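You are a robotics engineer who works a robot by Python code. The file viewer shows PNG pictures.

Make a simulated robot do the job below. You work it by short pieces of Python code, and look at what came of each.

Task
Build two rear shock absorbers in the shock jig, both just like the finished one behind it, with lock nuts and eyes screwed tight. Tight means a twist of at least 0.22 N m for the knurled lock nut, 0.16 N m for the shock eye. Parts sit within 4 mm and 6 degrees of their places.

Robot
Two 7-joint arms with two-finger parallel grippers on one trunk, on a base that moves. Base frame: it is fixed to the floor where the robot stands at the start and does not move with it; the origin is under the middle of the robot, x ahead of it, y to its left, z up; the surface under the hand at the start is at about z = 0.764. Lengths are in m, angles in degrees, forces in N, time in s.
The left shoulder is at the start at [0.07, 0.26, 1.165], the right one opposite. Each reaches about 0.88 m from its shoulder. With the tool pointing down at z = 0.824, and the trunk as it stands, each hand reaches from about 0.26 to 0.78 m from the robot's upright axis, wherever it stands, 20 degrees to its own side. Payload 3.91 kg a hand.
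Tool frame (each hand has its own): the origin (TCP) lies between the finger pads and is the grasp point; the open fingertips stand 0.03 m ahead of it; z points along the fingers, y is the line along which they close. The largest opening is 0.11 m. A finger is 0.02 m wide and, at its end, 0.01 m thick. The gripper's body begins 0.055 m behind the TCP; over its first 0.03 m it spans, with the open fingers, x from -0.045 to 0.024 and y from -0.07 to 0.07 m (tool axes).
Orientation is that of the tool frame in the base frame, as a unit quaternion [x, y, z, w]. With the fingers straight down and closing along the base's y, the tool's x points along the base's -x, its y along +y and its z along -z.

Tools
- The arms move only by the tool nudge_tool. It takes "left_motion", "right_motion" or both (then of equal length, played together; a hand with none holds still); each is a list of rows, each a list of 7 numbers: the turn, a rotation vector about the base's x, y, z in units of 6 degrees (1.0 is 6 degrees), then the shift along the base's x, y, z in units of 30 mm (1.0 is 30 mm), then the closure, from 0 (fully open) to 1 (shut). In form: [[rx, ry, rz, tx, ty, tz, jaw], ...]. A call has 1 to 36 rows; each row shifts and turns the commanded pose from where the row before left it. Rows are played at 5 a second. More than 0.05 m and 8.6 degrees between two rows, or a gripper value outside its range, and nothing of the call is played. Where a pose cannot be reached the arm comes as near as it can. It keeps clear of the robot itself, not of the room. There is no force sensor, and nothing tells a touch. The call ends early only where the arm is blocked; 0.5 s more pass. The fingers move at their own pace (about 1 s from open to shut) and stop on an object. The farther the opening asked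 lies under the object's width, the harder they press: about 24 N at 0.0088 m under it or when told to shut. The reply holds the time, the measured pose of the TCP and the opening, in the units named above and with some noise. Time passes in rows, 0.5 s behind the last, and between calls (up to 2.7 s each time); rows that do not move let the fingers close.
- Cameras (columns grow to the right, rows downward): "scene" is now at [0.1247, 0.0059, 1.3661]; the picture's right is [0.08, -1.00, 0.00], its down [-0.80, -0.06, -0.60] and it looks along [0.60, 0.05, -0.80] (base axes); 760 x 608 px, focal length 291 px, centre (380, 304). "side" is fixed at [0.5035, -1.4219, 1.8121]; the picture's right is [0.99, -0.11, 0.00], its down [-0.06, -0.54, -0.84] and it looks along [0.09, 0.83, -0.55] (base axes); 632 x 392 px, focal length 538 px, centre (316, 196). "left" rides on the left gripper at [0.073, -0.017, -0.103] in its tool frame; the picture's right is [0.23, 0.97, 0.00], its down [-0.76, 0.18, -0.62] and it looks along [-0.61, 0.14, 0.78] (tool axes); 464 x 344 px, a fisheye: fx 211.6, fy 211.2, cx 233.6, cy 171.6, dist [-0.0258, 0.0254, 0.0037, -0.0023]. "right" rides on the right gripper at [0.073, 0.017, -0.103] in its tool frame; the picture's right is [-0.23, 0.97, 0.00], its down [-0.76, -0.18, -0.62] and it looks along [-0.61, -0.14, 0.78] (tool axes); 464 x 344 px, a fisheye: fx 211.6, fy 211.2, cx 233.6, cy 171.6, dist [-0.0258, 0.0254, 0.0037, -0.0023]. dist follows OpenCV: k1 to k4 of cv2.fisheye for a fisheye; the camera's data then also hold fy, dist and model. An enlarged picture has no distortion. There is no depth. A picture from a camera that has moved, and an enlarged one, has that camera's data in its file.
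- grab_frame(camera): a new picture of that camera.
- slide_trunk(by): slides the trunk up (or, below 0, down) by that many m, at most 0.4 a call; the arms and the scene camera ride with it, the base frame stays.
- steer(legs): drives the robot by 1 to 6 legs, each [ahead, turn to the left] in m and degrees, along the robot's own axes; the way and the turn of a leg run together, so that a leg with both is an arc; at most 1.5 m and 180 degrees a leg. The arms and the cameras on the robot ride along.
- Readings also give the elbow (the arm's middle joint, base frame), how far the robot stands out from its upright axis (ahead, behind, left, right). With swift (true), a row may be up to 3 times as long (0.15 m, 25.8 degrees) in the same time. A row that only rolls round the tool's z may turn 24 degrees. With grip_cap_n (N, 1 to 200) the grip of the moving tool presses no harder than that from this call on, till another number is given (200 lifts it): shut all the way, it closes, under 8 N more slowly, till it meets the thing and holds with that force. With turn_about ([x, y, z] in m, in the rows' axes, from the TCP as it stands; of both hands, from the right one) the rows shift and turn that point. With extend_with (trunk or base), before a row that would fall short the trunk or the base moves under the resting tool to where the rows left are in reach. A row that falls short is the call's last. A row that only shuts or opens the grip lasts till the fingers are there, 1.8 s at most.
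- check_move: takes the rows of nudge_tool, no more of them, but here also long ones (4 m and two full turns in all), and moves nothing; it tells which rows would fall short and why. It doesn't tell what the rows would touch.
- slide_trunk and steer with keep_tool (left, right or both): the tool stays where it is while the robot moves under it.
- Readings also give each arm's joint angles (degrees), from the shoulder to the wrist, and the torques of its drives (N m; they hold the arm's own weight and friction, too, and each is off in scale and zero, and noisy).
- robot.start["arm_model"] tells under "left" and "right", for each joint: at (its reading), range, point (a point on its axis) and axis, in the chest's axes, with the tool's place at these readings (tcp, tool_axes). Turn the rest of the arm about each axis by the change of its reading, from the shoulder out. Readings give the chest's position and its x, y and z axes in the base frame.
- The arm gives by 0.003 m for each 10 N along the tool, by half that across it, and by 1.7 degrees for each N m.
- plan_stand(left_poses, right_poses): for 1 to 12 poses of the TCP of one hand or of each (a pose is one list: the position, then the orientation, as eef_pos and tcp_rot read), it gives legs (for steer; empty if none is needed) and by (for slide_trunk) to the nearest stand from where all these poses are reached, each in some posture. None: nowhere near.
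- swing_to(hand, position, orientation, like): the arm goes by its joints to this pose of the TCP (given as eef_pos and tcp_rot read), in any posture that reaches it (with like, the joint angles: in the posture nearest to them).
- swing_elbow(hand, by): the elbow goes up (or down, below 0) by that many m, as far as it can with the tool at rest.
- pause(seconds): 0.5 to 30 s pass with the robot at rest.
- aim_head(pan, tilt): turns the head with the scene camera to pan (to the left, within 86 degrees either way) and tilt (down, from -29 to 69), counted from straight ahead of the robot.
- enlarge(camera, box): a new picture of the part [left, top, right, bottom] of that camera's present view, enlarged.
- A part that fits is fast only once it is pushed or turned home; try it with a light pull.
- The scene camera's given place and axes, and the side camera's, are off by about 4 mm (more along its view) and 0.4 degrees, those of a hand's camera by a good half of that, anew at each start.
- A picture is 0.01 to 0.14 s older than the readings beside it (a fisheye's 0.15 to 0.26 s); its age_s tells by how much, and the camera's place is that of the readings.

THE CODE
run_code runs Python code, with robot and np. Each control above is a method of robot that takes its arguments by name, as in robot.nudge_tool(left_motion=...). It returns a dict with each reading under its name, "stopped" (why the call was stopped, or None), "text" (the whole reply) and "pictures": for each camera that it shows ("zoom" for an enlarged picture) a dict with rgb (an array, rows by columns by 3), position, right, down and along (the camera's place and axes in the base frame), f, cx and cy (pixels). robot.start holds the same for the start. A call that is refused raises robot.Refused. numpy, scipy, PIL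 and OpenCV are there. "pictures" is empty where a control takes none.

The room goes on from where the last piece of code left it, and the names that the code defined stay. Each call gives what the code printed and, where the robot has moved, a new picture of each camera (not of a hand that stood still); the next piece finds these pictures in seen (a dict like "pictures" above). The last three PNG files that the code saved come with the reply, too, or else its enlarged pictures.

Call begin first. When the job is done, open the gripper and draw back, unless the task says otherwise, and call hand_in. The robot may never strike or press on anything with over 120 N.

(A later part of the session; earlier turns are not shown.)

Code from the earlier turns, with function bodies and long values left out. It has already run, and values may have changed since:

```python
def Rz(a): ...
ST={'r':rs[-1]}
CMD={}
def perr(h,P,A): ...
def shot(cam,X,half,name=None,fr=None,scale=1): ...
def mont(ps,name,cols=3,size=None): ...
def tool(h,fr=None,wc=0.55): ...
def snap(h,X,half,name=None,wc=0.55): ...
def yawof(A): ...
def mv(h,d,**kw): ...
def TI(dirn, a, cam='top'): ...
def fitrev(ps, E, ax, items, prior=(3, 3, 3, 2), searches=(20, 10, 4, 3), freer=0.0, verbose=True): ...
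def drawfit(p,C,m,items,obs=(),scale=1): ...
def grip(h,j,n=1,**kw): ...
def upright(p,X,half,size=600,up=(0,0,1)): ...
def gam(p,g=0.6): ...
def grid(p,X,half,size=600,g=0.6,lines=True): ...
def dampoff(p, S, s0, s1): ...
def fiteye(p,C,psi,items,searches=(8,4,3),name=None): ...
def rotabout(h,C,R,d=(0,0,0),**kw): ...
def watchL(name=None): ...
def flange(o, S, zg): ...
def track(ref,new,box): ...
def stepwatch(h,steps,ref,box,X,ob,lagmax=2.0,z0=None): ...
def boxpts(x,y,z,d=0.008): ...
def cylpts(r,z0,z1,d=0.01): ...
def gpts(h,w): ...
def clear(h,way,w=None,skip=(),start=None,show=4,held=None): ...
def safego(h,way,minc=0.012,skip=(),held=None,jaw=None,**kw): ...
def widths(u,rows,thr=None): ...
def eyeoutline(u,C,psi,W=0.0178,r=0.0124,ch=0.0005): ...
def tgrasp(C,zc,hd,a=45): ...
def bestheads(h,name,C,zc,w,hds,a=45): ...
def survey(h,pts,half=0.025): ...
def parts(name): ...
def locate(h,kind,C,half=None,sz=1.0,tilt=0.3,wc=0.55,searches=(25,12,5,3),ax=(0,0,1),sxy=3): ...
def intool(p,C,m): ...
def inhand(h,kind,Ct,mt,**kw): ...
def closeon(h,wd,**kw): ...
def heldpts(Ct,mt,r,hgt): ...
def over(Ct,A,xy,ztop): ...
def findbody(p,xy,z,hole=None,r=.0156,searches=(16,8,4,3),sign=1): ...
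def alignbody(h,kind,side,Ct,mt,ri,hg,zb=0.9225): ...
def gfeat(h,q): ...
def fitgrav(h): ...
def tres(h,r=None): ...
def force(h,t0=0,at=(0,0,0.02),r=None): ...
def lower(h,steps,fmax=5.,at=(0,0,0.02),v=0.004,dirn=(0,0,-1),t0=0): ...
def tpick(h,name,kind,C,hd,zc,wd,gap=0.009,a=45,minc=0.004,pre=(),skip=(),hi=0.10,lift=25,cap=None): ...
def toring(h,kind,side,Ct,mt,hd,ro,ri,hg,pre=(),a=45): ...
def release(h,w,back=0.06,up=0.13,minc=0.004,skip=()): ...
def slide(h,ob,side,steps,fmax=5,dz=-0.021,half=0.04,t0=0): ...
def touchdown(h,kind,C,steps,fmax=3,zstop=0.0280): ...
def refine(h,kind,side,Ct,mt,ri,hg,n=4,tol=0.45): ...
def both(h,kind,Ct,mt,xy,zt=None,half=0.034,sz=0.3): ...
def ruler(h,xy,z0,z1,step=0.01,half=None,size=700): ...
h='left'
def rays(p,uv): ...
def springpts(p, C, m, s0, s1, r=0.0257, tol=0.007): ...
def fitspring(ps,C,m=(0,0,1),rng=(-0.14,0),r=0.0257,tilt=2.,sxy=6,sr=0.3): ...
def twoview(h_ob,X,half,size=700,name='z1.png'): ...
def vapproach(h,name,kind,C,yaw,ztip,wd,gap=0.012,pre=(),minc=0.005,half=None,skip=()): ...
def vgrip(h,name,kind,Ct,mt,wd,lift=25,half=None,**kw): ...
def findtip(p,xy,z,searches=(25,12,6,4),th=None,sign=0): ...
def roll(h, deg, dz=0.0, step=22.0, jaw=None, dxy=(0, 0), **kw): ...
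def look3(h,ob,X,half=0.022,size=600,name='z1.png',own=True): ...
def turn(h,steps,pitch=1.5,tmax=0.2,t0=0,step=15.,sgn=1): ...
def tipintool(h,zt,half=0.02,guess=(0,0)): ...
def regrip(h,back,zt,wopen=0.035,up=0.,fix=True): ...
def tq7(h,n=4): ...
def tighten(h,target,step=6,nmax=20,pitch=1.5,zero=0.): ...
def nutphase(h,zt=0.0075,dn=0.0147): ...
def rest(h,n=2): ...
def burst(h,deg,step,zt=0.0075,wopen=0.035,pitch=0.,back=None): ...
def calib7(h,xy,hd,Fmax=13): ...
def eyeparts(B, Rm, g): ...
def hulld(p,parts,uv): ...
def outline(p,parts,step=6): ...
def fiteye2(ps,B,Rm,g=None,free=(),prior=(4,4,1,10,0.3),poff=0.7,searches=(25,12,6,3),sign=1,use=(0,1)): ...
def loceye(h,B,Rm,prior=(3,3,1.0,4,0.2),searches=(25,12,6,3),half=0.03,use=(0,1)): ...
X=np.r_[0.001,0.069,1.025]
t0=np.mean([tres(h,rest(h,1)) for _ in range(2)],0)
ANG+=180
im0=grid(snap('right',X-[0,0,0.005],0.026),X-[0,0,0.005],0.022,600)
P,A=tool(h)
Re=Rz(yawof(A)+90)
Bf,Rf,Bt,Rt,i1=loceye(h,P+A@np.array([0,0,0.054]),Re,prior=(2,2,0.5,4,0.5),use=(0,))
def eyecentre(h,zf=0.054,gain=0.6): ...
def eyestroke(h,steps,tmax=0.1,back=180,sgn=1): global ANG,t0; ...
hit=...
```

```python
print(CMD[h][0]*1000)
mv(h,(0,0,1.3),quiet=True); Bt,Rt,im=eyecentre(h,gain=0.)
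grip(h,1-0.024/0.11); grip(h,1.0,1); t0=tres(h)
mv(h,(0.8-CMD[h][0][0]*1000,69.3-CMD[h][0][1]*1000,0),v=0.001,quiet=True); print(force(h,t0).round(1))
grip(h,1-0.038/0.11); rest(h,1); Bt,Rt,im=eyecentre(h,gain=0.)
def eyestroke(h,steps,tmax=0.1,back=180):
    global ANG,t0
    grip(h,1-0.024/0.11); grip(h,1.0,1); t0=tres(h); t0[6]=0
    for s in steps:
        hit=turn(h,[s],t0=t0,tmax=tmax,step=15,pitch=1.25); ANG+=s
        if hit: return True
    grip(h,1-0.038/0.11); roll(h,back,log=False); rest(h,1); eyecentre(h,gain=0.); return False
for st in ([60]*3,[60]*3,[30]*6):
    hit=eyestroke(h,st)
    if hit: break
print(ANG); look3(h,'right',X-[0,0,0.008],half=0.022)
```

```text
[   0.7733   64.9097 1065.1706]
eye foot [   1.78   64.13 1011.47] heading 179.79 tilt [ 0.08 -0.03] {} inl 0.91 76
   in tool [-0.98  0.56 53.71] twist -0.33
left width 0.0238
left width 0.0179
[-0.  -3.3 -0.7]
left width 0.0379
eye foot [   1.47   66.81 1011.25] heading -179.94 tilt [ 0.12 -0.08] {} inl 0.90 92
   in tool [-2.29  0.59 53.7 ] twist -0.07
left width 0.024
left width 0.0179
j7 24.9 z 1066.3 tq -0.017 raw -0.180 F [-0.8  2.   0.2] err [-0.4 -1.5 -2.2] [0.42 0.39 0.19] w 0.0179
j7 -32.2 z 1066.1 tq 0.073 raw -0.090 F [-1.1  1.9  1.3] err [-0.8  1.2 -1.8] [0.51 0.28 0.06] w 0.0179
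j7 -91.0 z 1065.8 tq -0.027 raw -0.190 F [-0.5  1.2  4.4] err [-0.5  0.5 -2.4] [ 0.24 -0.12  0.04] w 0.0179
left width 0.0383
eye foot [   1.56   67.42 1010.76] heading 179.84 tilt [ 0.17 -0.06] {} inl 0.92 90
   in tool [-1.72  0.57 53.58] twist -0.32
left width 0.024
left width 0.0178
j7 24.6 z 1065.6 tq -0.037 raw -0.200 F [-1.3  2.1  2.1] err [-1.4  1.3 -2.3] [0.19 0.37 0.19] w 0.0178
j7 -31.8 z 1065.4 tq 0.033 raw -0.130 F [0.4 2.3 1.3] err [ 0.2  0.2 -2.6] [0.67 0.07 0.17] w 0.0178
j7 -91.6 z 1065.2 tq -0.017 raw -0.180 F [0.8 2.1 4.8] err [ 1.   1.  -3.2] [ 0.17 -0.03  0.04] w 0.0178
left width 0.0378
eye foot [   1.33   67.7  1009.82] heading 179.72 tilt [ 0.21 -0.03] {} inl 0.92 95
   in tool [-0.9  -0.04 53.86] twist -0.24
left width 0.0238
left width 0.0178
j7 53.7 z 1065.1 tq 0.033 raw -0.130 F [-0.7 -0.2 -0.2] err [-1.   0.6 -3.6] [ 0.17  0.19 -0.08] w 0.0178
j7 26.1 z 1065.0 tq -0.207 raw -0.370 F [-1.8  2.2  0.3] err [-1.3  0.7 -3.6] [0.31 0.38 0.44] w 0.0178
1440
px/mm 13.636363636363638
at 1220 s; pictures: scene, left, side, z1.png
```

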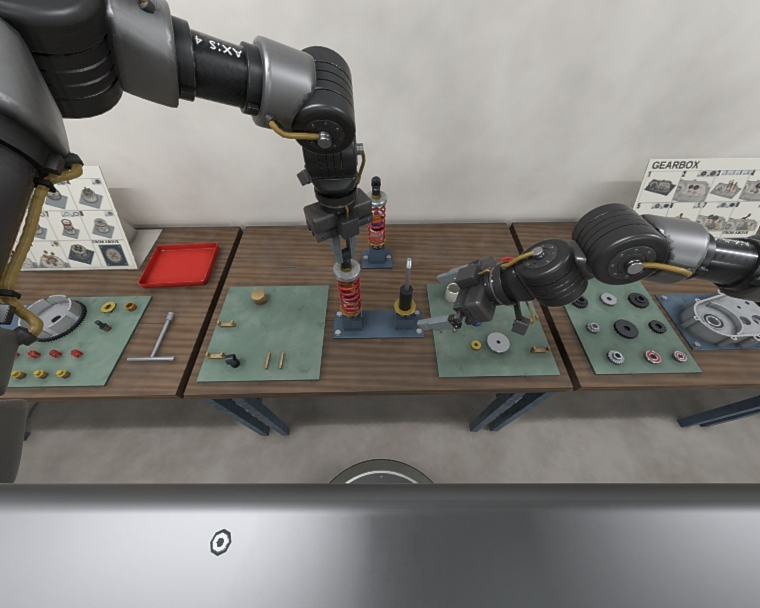

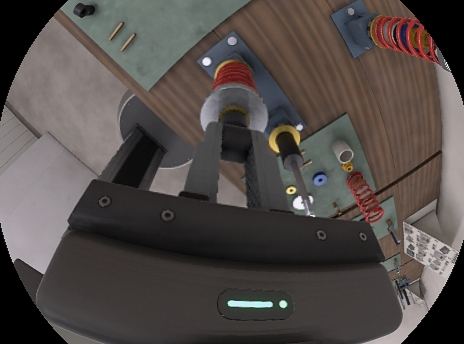

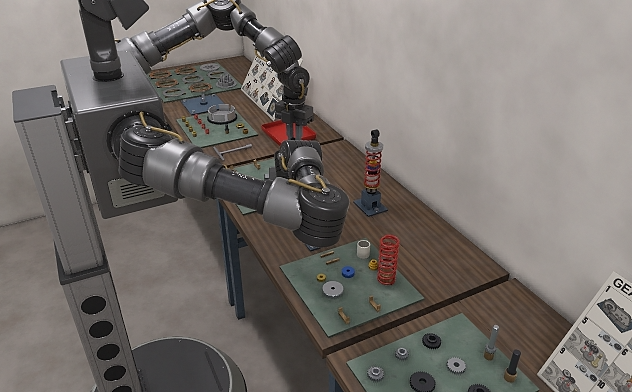

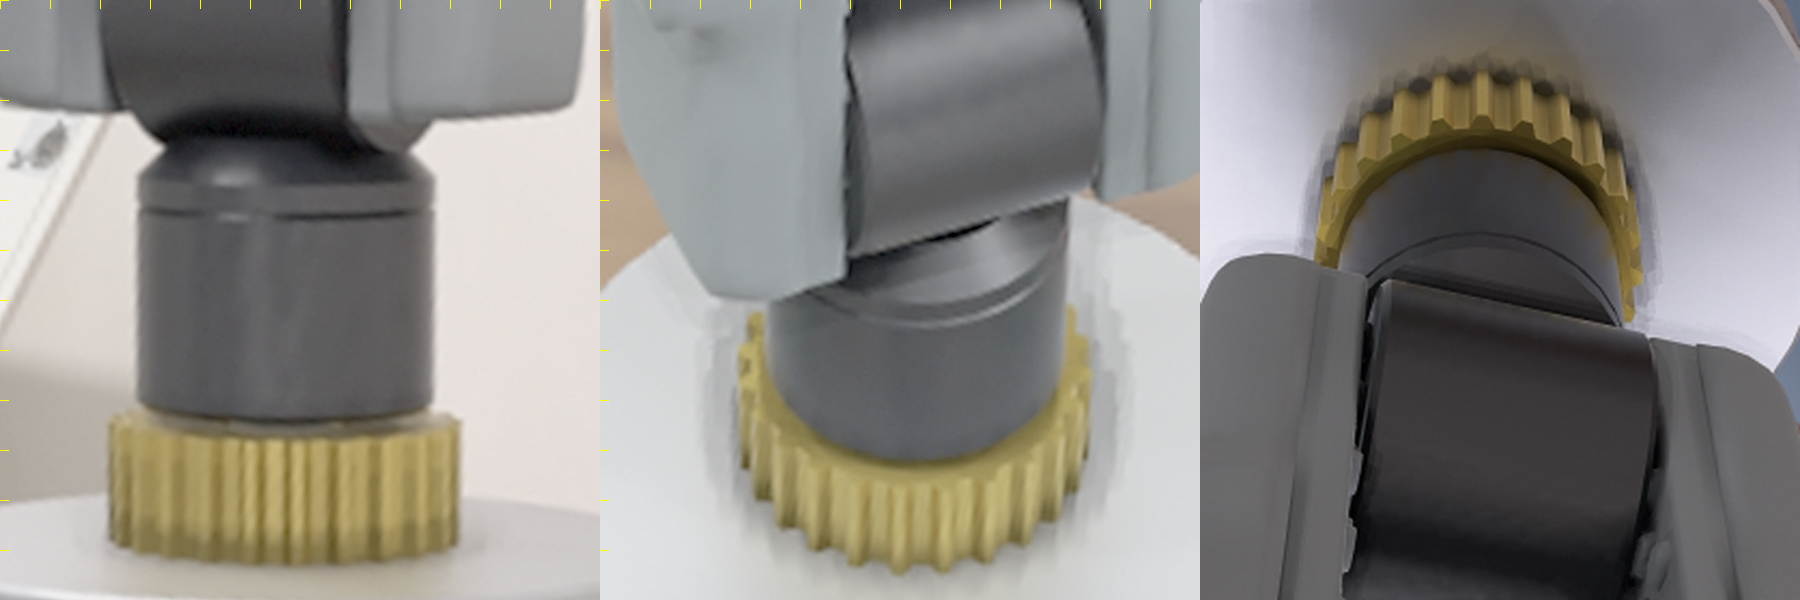

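```python
print([round(tres(h,rest(h,1))[6],3) for _ in range(4)], [perr(h,*CMD[h])[1][2].round(2)])
roll(h,-1.5,log=False); print([round(tres(h)[6],3)]+[round(tres(h,rest(h,1))[6],3) for _ in range(3)],perr(h,*CMD[h])[1][2].round(2),ST['r'][h+'_grip_width'])
```

```text
[np.float64(-0.167), np.float64(-0.127), np.float64(-0.147), np.float64(-0.127)] [np.float64(0.44)]
[np.float64(-0.297), np.float64(-0.317), np.float64(-0.257), np.float64(-0.277)] 0.66 0.018
at 1223 s; pictures: scene, side
```

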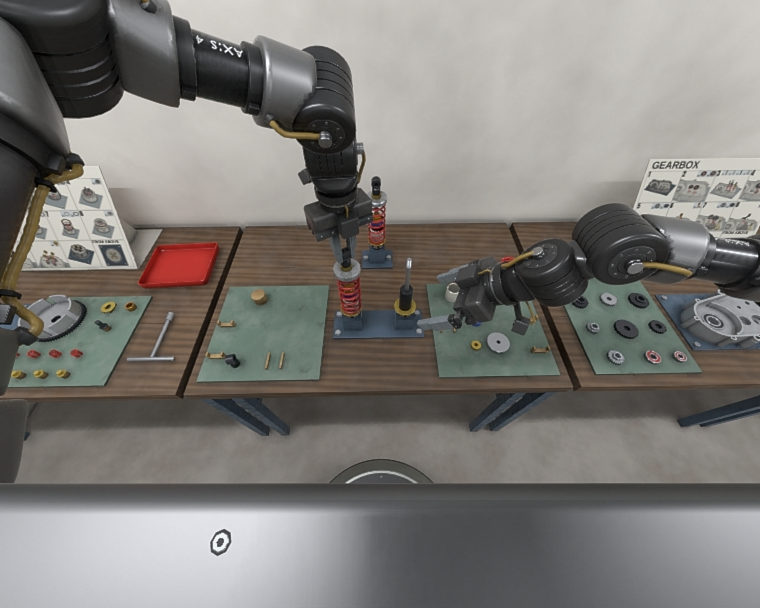

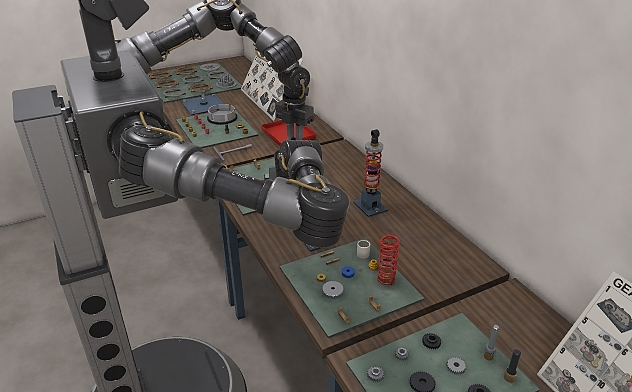

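```python
grip(h,1-0.038/0.11); roll(h,61.5,log=False); rest(h)
Xf=np.array([0.255,0.002,1.03])
pf1=snap(h,Xf,0.05); pf2=shot('scene',Xf,0.05); pf3=shot('side',Xf,0.05); pl=snap('right',np.r_[0.001,0.069,1.015],0.05)
mont([grid(pf1,Xf,0.042,600),grid(pf2,Xf,0.042,600),grid(pf3,Xf,0.042,600)],'z1.png',3,600)
```

```text
left width 0.0378
at 1226 s; pictures: scene, left, side, z1.png
```

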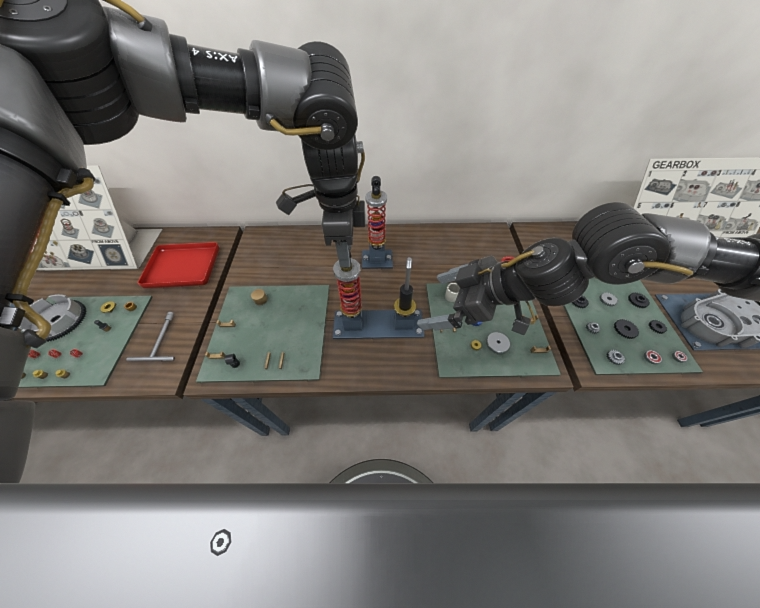

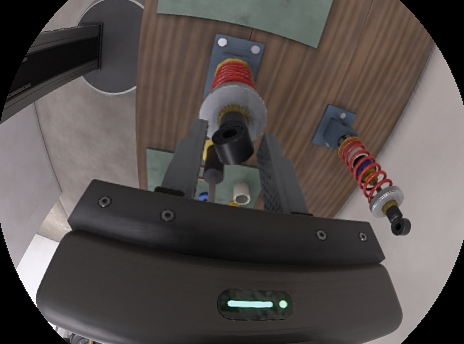

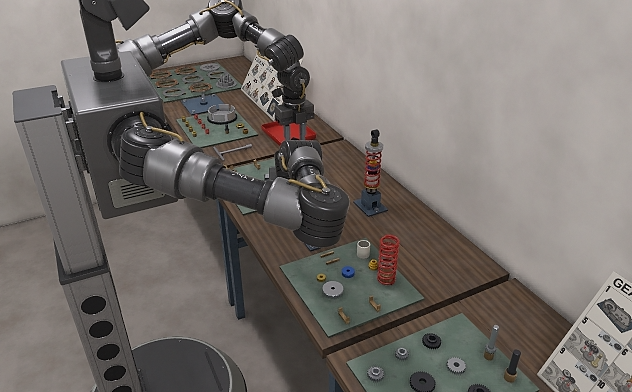

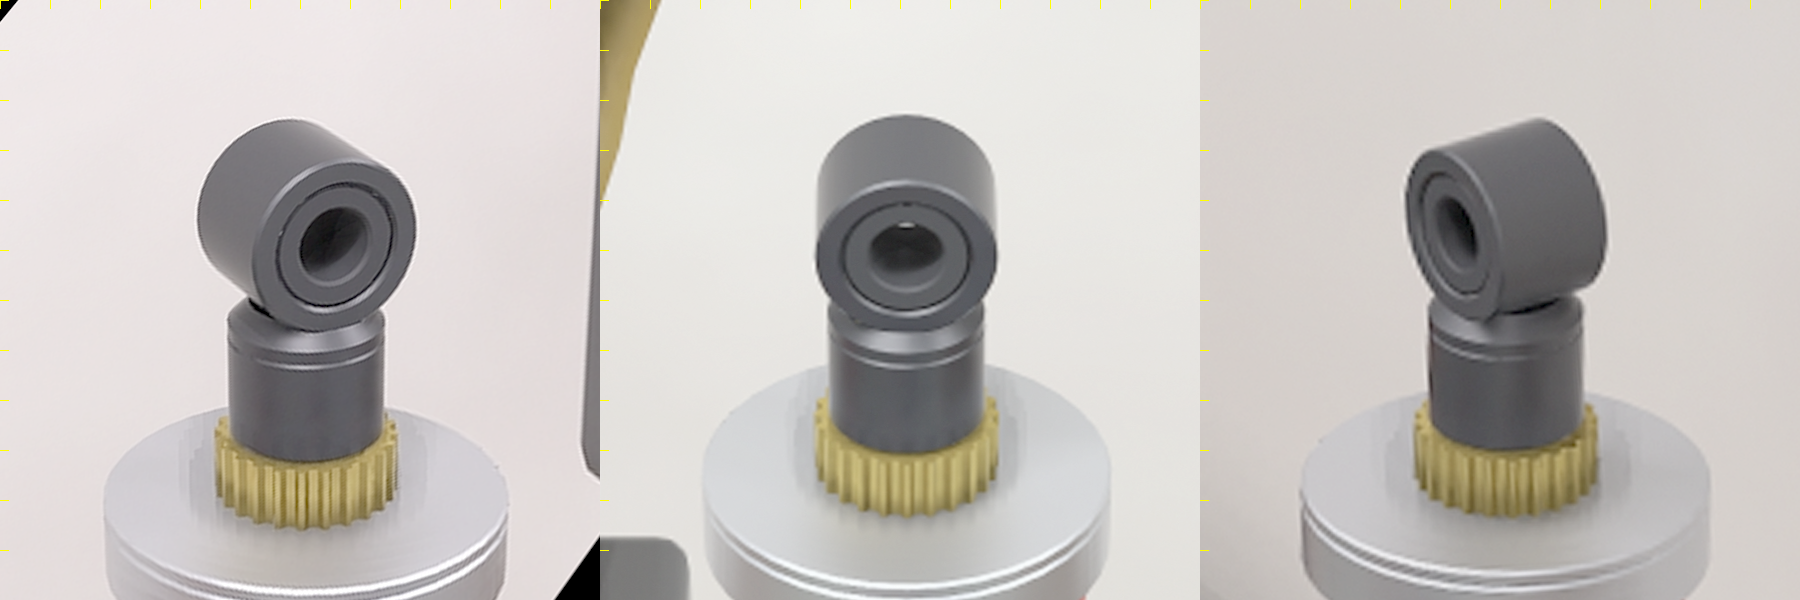

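```python
Xf=np.array([0.255,0.002,1.012]); Xl=np.r_[0.001,0.069,1.012]
mont([grid(snap('right',Xf,0.035),Xf,0.028,800),grid(snap('right',Xl,0.035),Xl,0.028,800)],'z1.png',2,800)
```

```text
at 1226 s; pictures: z1.png
```

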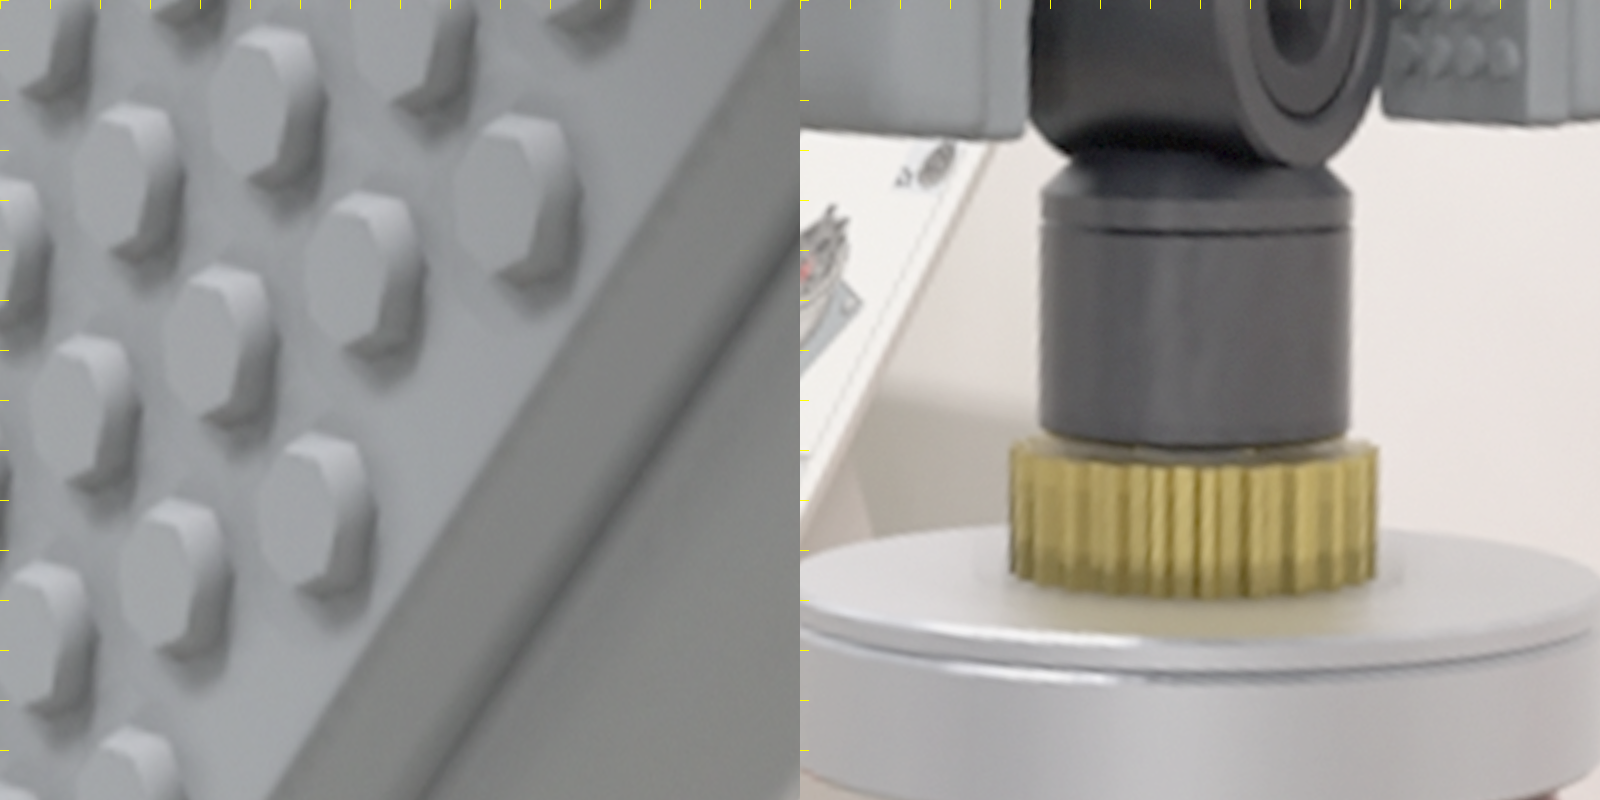

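```python
OR0=CMD['right']
safego('right',[((-0.09,-0.14,1.02),TI(42,45,'low'))]); rest('right',1)
mont([grid(snap('right',Xf,0.035),Xf,0.028,800),grid(snap('right',Xl,0.035),Xl,0.028,800)],'z1.png',2,800)
```

```text
clear: finger-rodR 57, finger-bodyR 91, body-rodR 118
right cmd [ -90. -140. 1020.] read-cmd [-0.3 -0.7  0.8] fk-cmd [ 0.1 -0.2 -1. ] deg [ 0.23 -0.    0.42] w 0.1096 q [78.4, 45.9, -89.8, 136.9, -51.2, -40.7, 119.4]
at 1228 s; pictures: scene, right, side, z1.png
```

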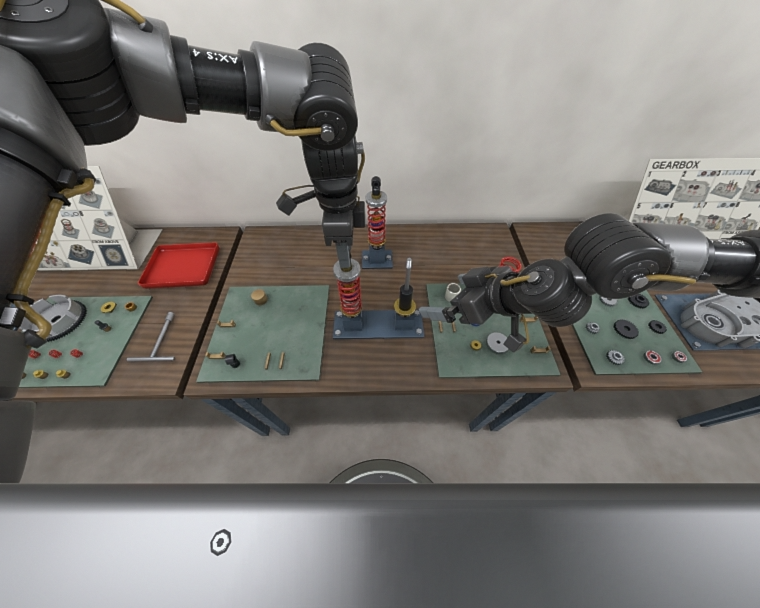

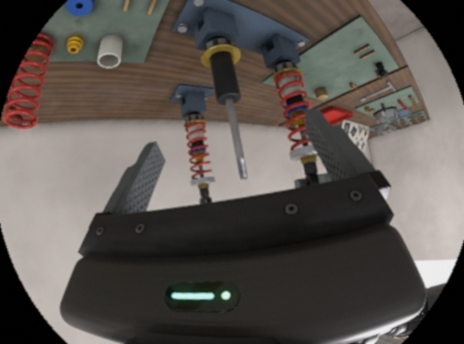

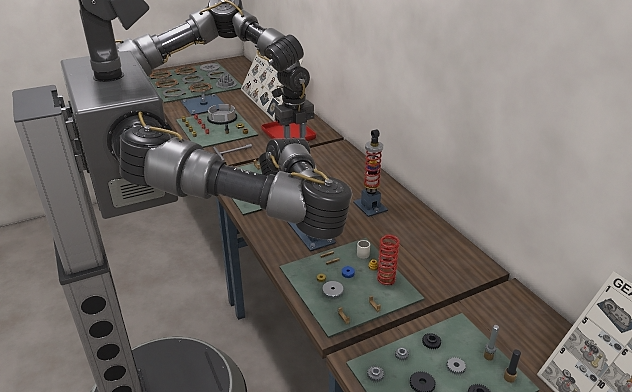

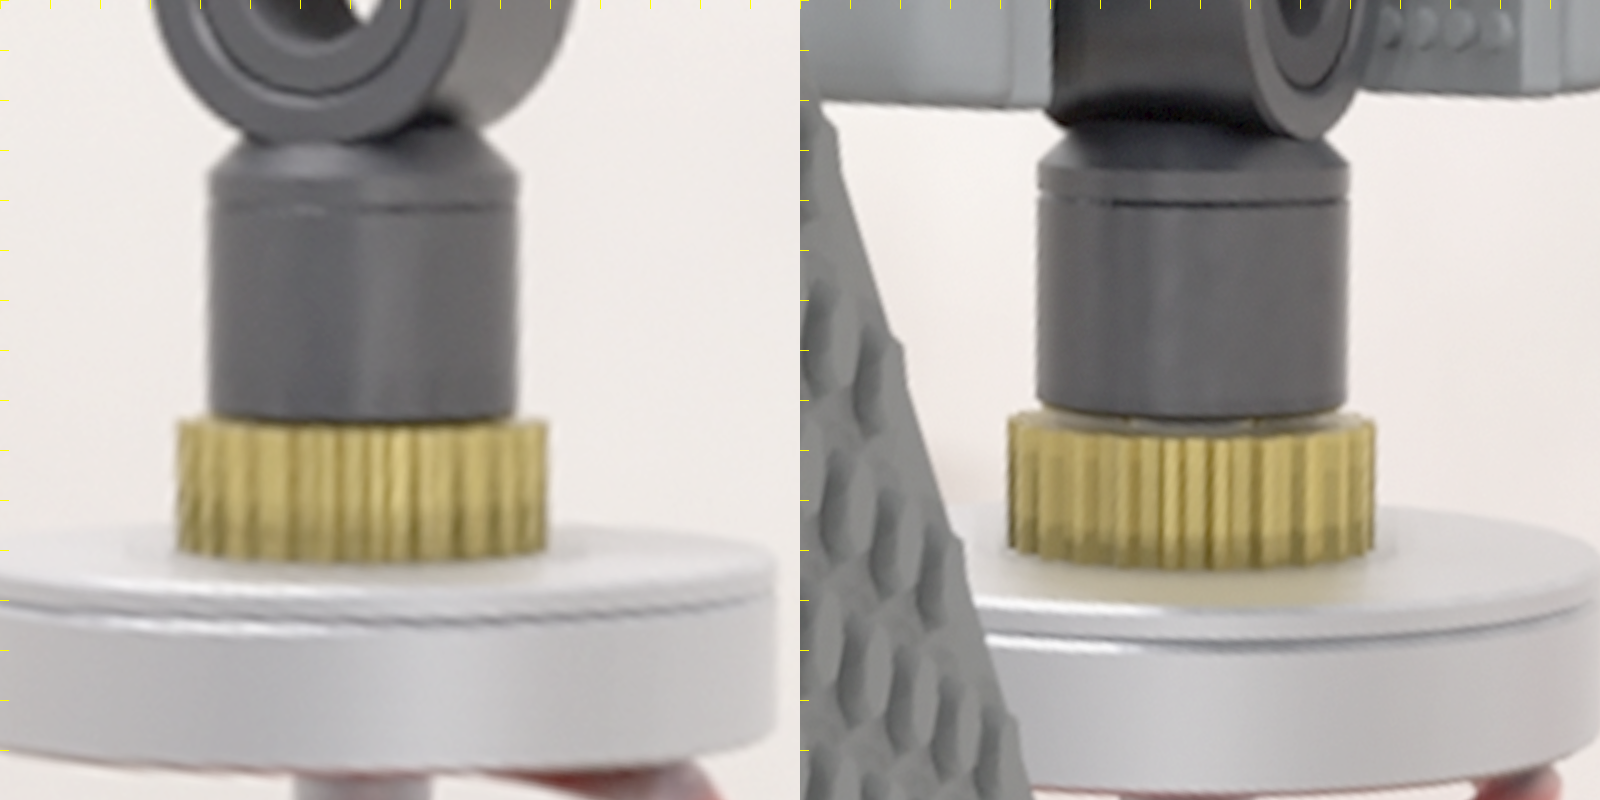

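```python
safego('right',[OR0],quiet=True)
roll(h,-61.0,log=False); rest(h,1); Bt,Rt,im=eyecentre(h,gain=0.); print(yawof(CMD[h][1]))
grip(h,1-0.024/0.11); grip(h,1.0,1); t0=tres(h); t0[6]=0; UN=0
for s in (1,1,1,1,2,4,20,45,46):
    turn(h,[-s],t0=t0,tmax=9,pitch=1.25); UN+=s
    if abs(tres(h)[6])>0.45: break
print(UN,yawof(CMD[h][1]))
look3(h,'right',X-[0,0,0.008],half=0.022)
```

```text
clear: finger-rodR 57, finger-bodyR 91, body-rodR 118
eye foot [  -0.3    69.55 1010.28] heading 119.03 tilt [ 0.41 -0.75] {} inl 0.92 93
   in tool [-0.21 -0.76 53.06] twist -0.17
28.994763951599438
left width 0.0239
left width 0.0181
j7 25.2 z 1065.0 tq 0.053 raw -0.110 F [-0.7  1.5  2.9] err [-0.7  0.2 -3. ] [ 0.32  0.26 -0.07] w 0.0178
j7 26.1 z 1065.0 tq 0.043 raw -0.120 F [-0.   1.4  2.3] err [-0.6 -0.2 -3. ] [ 0.43  0.28 -0.3 ] w 0.0178
j7 27.5 z 1065.0 tq 0.023 raw -0.140 F [-0.5  0.7  0.9] err [ 0.1 -0.6 -2.8] [ 0.43  0.28 -0.02] w 0.0178
j7 28.5 z 1065.0 tq 0.043 raw -0.120 F [-1.   1.3  2. ] err [-1.4  0.2 -4. ] [0.45 0.05 0.01] w 0.0178
j7 29.9 z 1065.0 tq 0.003 raw -0.160 F [-0.9  0.7  1.8] err [ 1.1 -1.5 -2.9] [ 0.42  0.29 -0.2 ] w 0.0178
j7 33.4 z 1065.0 tq 0.233 raw 0.070 F [-0.9 -0.1  0.9] err [ 1.4 -0.1 -3.1] [ 0.33  0.06 -0.66] w 0.0178
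j7 52.3 z 1065.1 tq 0.093 raw -0.070 F [-0.4  1.6  3.6] err [ 1.5 -0.5 -3.1] [ 0.21  0.08 -0.13] w 0.0178
j7 94.9 z 1065.3 tq 0.013 raw -0.150 F [0.3 0.2 4.3] err [-0.1 -1.6 -3.9] [ 0.38 -0.27  0.13] w 0.0178
j7 141.5 z 1065.4 tq -0.017 raw -0.180 F [1.4 0.7 1.7] err [ 0.7 -0.1 -3.3] [ 0.47 -0.36  0.06] w 0.0178
121 149.99476395159942
px/mm 13.636363636363638
at 1241 s; pictures: scene, right, left, side, z1.png
```

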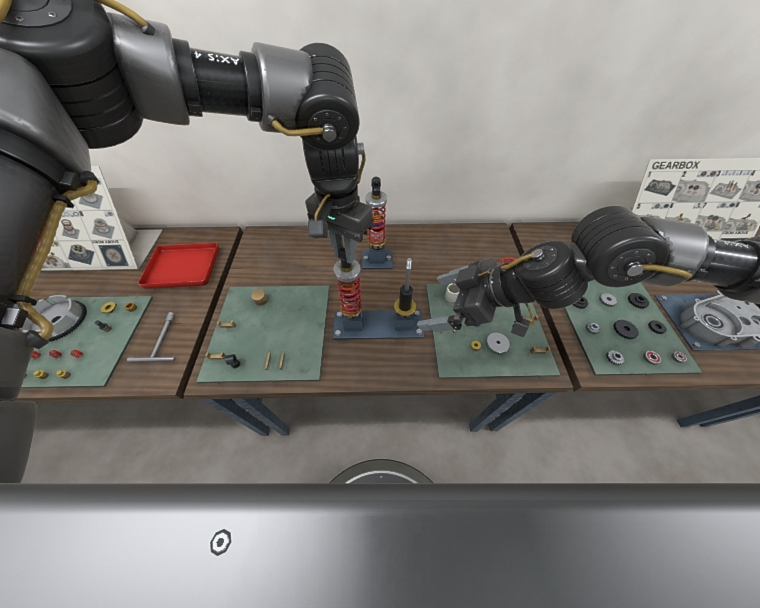

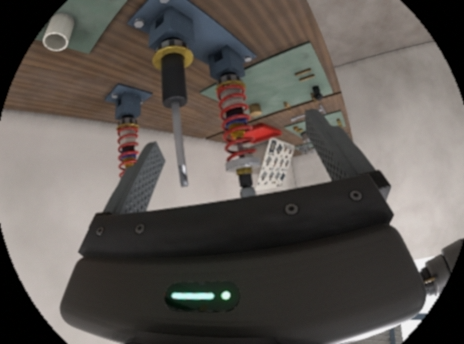

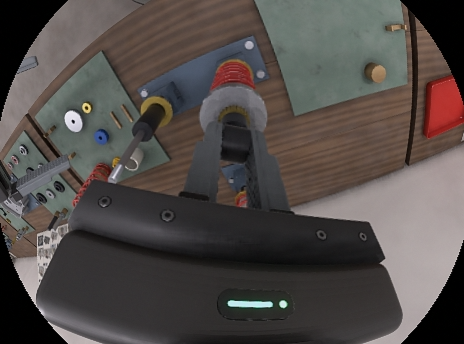

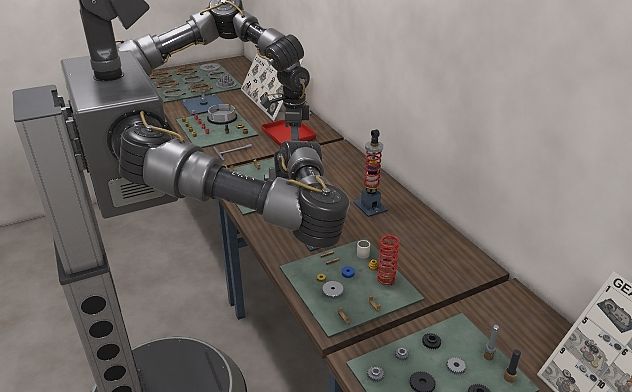

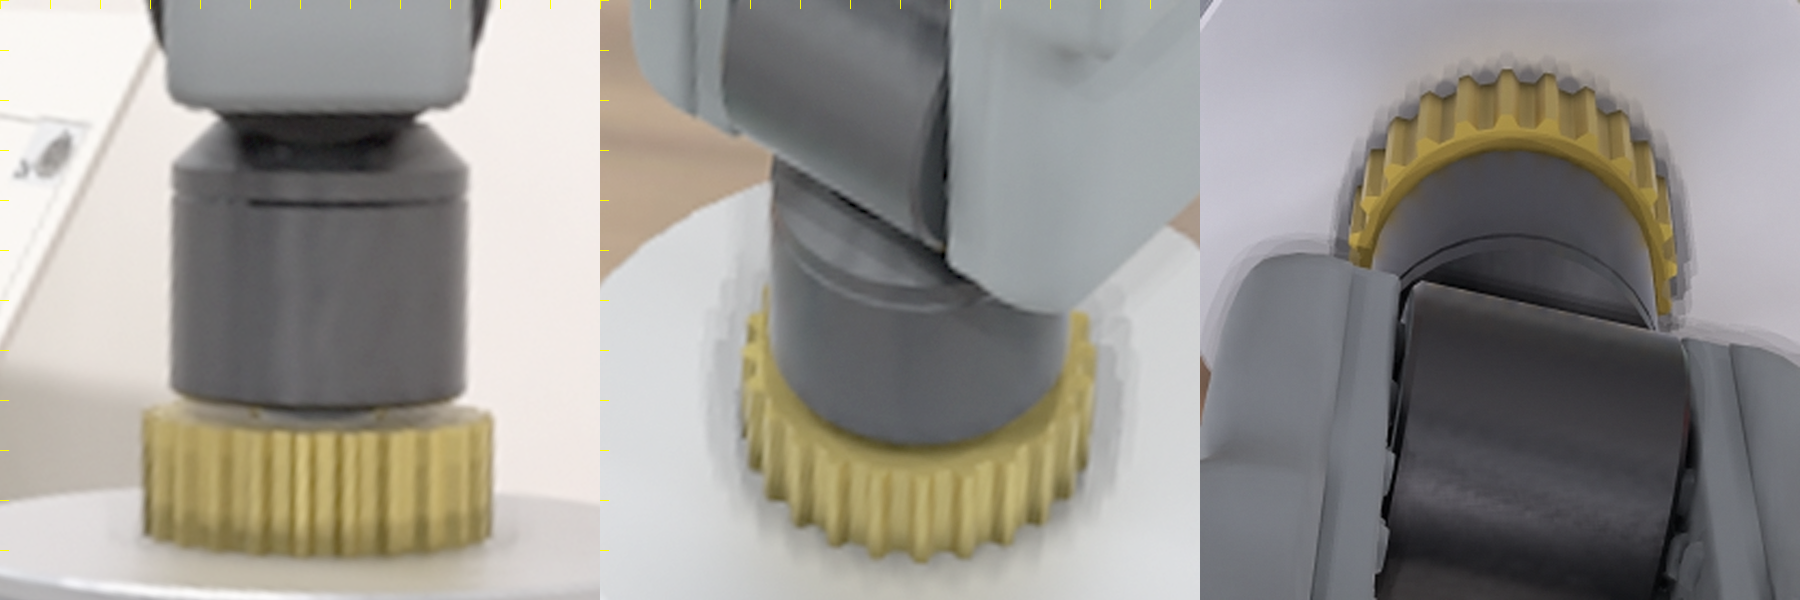

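```python
CMD[h]=(CMD[h][0]-[0,0,0.003],CMD[h][1])
for k in range(7):
    grip(h,1-0.038/0.11)
    if k==0: mv(h,(0,0,1.5),quiet=True)
    roll(h,-180,log=False); rest(h,1)
    if k in (0,3,6): eyecentre(h,gain=0.)
    grip(h,1-0.024/0.11); grip(h,1.0,1); t0=tres(h); t0[6]=0
    turn(h,[-90,-90],t0=t0,tmax=9,pitch=1.25,step=18); UN+=180
print(UN,yawof(CMD[h][1])); rest(h,1)
look3(h,'right',X-[0,0,0.005],half=0.022)
```

```text
left width 0.0379
eye foot [   1.19   69.23 1009.91] heading 60.23 tilt [-0.25 -0.48] {} inl 0.83 98
   in tool [ 0.69  0.13 53.96] twist -0.12
left width 0.0241
left width 0.0181
j7 51.7 z 1064.2 tq 0.013 raw -0.150 F [-1.   0.9  0.5] err [ 1.5  0.8 -0.7] [ 0.64 -0.13  0.08] w 0.0181
j7 141.6 z 1064.6 tq -0.037 raw -0.200 F [ 1.6 -0.   0.4] err [-0.3  1.3 -1.3] [ 0.11 -0.32  0.17] w 0.0181
left width 0.0376
left width 0.0239
left width 0.018
j7 52.0 z 1064.9 tq 0.013 raw -0.150 F [-0.5  1.4  0.2] err [ 0.  -0.2 -0.4] [ 0.24 -0.03  0.25] w 0.0180
j7 141.1 z 1065.2 tq -0.007 raw -0.170 F [ 1.7  0.8 -0.6] err [ 0.2  0.  -0.4] [ 0.21 -0.37  0.29] w 0.0180
left width 0.038
left width 0.0239
left width 0.018
j7 52.6 z 1065.5 tq 0.023 raw -0.140 F [-0.9  1.3 -0.4] err [-0.9 -0.4  0.2] [ 0.54 -0.17  0.25] w 0.0180
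j7 141.7 z 1065.8 tq 0.013 raw -0.150 F [ 1.1  0.9 -0.8] err [-0.8 -0.9  0.2] [ 0.36 -0.31  0.17] w 0.0180
left width 0.0379
eye foot [   1.07   68.89 1011.8 ] heading 60.27 tilt [-0.21 -0.41] {} inl 0.85 99
   in tool [ 0.66 -0.11 53.91] twist 0.44
left width 0.0242
left width 0.0177
j7 52.0 z 1066.1 tq 0.003 raw -0.160 F [-0.4  0.9 -0.7] err [-0.3  1.3  2.2] [ 0.43 -0.21  0.08] w 0.0180
j7 141.0 z 1066.4 tq 0.023 raw -0.140 F [0.5 1.5 0.3] err [1.2 2.3 0.8] [ 0.16 -0.21  0.17] w 0.0180
left width 0.0378
left width 0.0238
left width 0.0179
j7 52.6 z 1066.7 tq -0.027 raw -0.190 F [-1.   1.7  0.7] err [0.4 1.5 0.3] [ 0.13 -0.07  0.25] w 0.0177
j7 141.5 z 1067.1 tq -0.017 raw -0.180 F [ 0.6  0.6 -2. ] err [ 1.5 -0.2  0.7] [ 0.36 -0.31  0.17] w 0.0177
left width 0.0381
left width 0.0239
left width 0.0177
j7 51.7 z 1067.4 tq 0.023 raw -0.140 F [-0.7  1.6  0.7] err [1.4 0.9 2.1] [ 0.5  -0.06  0.25] w 0.0177
j7 140.9 z 1067.7 tq 0.033 raw -0.130 F [0.6 1.  0.9] err [1.6 0.7 0.7] [ 0.21 -0.37  0.17] w 0.0177
left width 0.0378
eye foot [   1.59   68.5  1013.54] heading 60.31 tilt [-0.07 -0.18] {} inl 0.82 99
   in tool [ 0.99  0.25 54.73] twist 0.24
left width 0.0238
left width 0.0181
j7 52.5 z 1068.0 tq 0.013 raw -0.150 F [-1.   1.5  0.8] err [-0.4  0.5  2.7] [ 0.32 -0.25  0.08] w 0.0181
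j7 141.4 z 1068.3 tq -0.017 raw -0.180 F [1.1 1.5 0.3] err [1.6 2.  2.1] [ 0.26 -0.26  0.29] w 0.0181
1381 149.9947639515996
px/mm 13.636363636363638
at 1298 s; pictures: scene, left, side, z1.png
```

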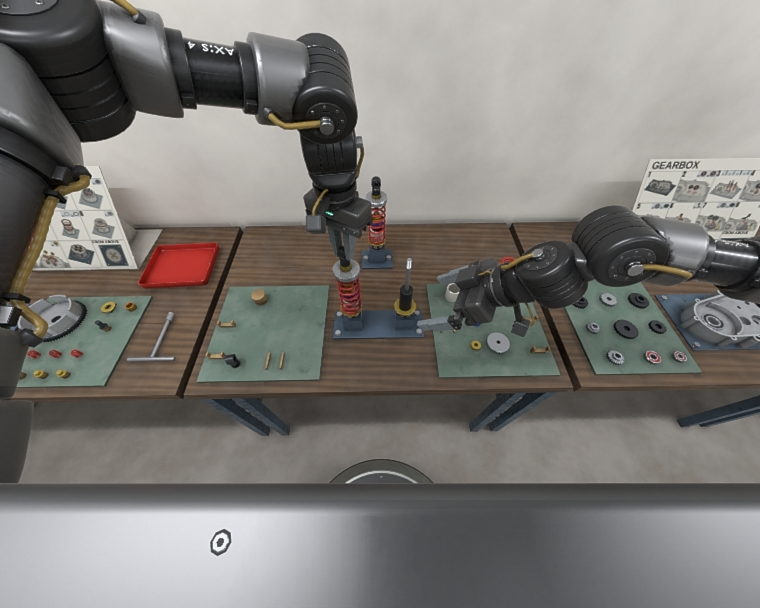

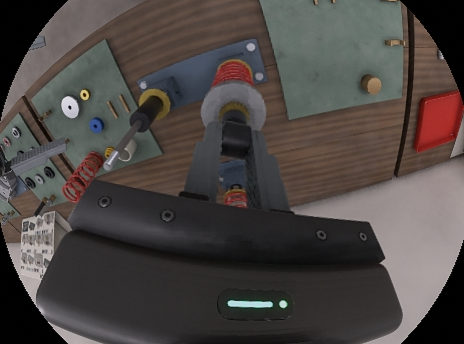

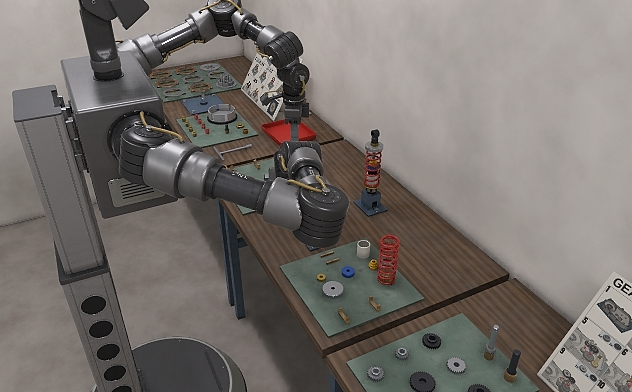

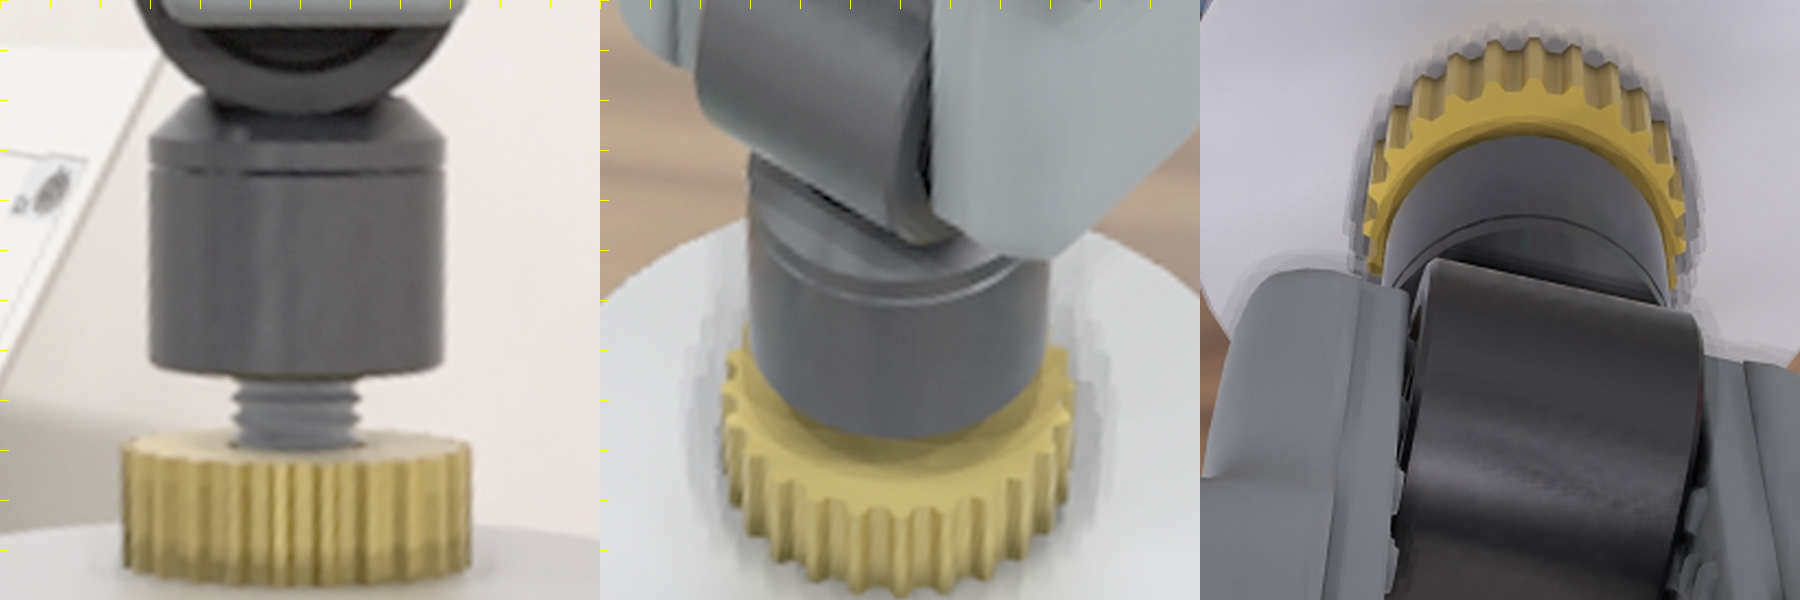

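```python
grip(h,1-0.038/0.11); mv(h,(0,0,-1),quiet=True); roll(h,-180,log=False); rest(h,1)
grip(h,1-0.024/0.11); grip(h,1.0,1); t0=tres(h); t0[6]=0
turn(h,[-45]*4,t0=t0,tmax=9,pitch=2.5,step=15); UN+=180
for k in range(3): mv(h,(0,0,1),quiet=True); print(force(h,t0).round(1))
look3(h,'right',X-[0,0,0.005],half=0.022)
```

```text
left width 0.0381
left width 0.0241
left width 0.0177
j7 9.6 z 1067.6 tq -0.037 raw -0.200 F [ 0.   1.3 -0.7] err [2.3 0.8 2. ] [ 0.45 -0.13  0.37] w 0.0177
j7 52.0 z 1067.9 tq -0.007 raw -0.170 F [-0.1 -1.1 -0.3] err [0.4 0.4 2.1] [-0.08 -0.14  0.08] w 0.0177
j7 97.3 z 1068.2 tq 0.013 raw -0.150 F [-0.6 -0.8 -0.1] err [-2.3  0.5  1.3] [ 0.21 -0.42  0.  ] w 0.0177
j7 141.1 z 1068.6 tq 0.043 raw -0.120 F [ 0.  -0.6  0.2] err [ 0.6 -0.3  1.6] [0.05 0.09 0.06] w 0.0177
[-0.3 -1.  -2.6]
[-0.4 -0.9 -1.8]
[-0.2 -1.1 -2.3]
px/mm 13.636363636363638
at 1310 s; pictures: scene, left, side, z1.png
```

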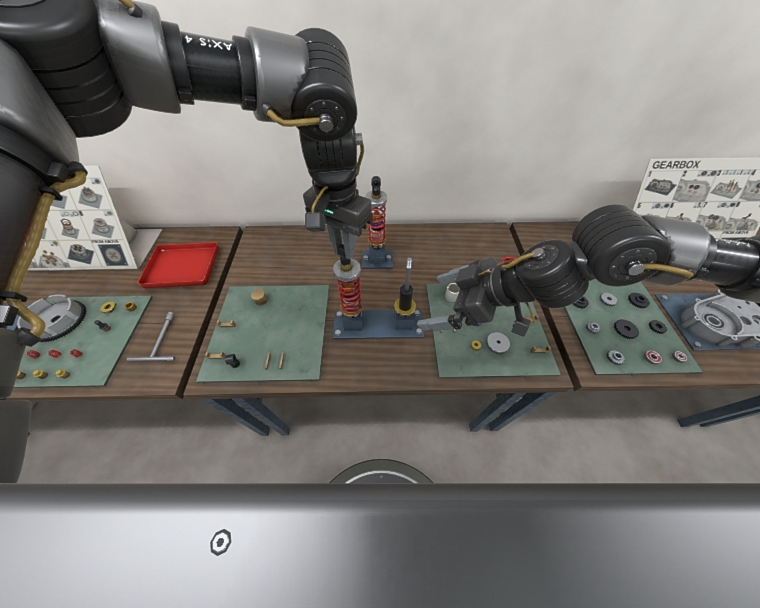

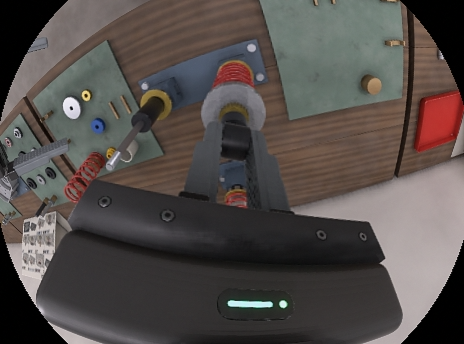

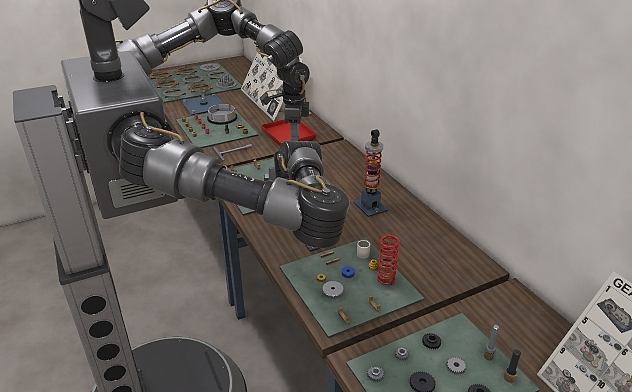

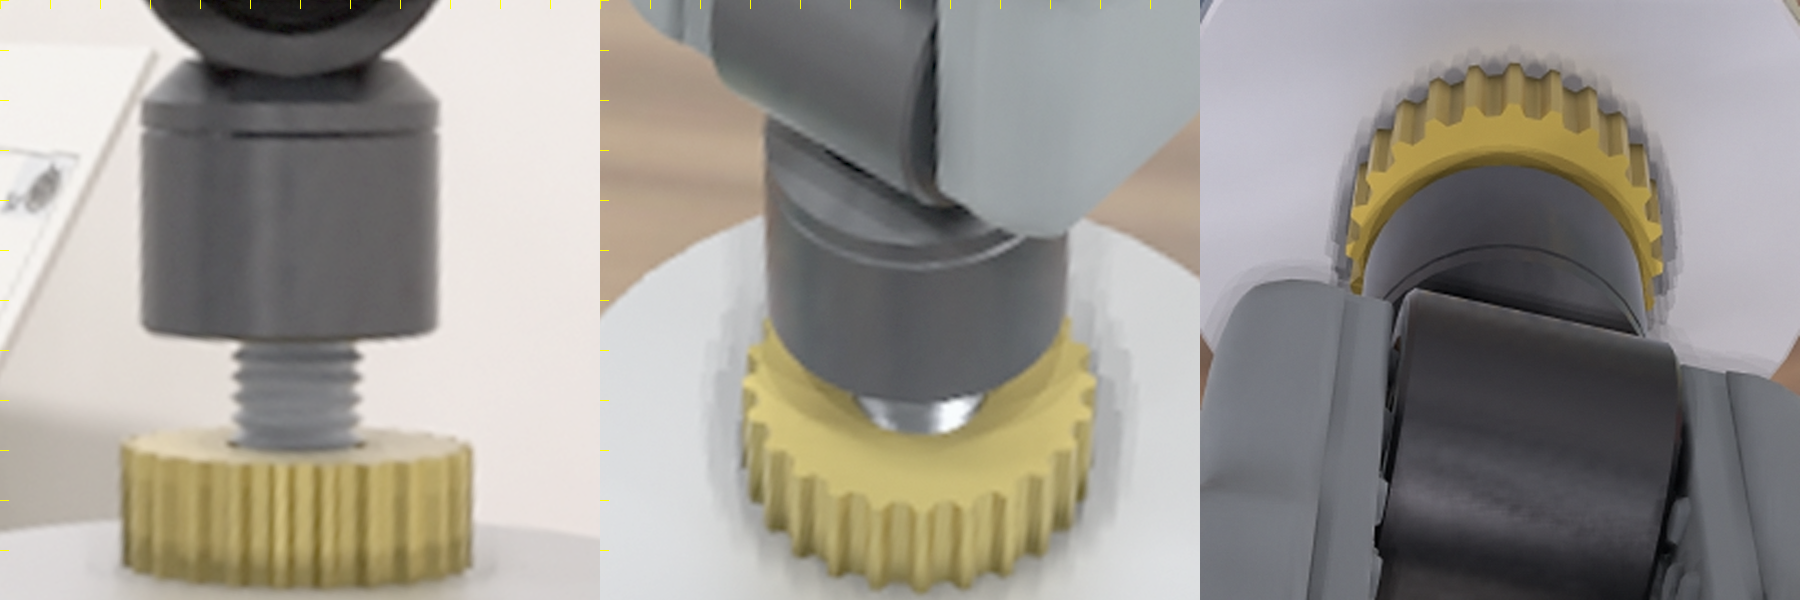

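```python
roll(h,-55,log=False); rest(h,1); t0=np.mean([tres(h,rest(h,1)) for _ in range(2)],0); t0[6]=0
hit=lower(h,[1,1,1,1,1,1],fmax=3.5,t0=t0); print(hit,yawof(CMD[h][1]))
im0=grid(snap('right',X-[0,0,0.005],0.026),X-[0,0,0.005],0.022,600)
assert hit
mv(h,(0,0,0.7),quiet=True); ANG=0
hit=turn(h,[45]*4,t0=t0,tmax=0.12,step=15,pitch=1.25); ANG+=180
rest(h,1); im1=grid(snap('right',X-[0,0,0.005],0.026),X-[0,0,0.005],0.022,600)
mont([im0,im1],'z1.png',2,600)
```

```text
z 1070.6 F [ 0.6 -0.   0.2] dz_fk 1.1
z 1069.6 F [0.  0.5 1. ] dz_fk 1.6
z 1068.6 F [-0.   1.  -0.6] dz_fk 1.7
z 1067.6 F [0.5 0.6 4. ] dz_fk 2.5
True 94.99476395159961
j7 48.3 z 1068.1 tq 0.033 raw -0.130 F [-1.2  0.6  2.8] err [-0.9  0.8  2.1] [ 0.04  0.25 -0.21] w 0.0176
j7 4.0 z 1067.9 tq 0.033 raw -0.130 F [-1.1  2.3  1.3] err [-1.2  0.5  2.1] [0.38 0.3  0.02] w 0.0176
j7 -41.4 z 1067.8 tq -0.027 raw -0.190 F [0.5 2.2 1.7] err [-1.2  0.9  2.1] [ 0.52 -0.02 -0.11] w 0.0176
j7 -86.1 z 1067.6 tq -0.007 raw -0.170 F [0.2 0.7 2.3] err [-0.6  0.5  2.1] [ 0.35  0.12 -0.01] w 0.0176
at 1320 s; pictures: scene, left, side, z1.png
```

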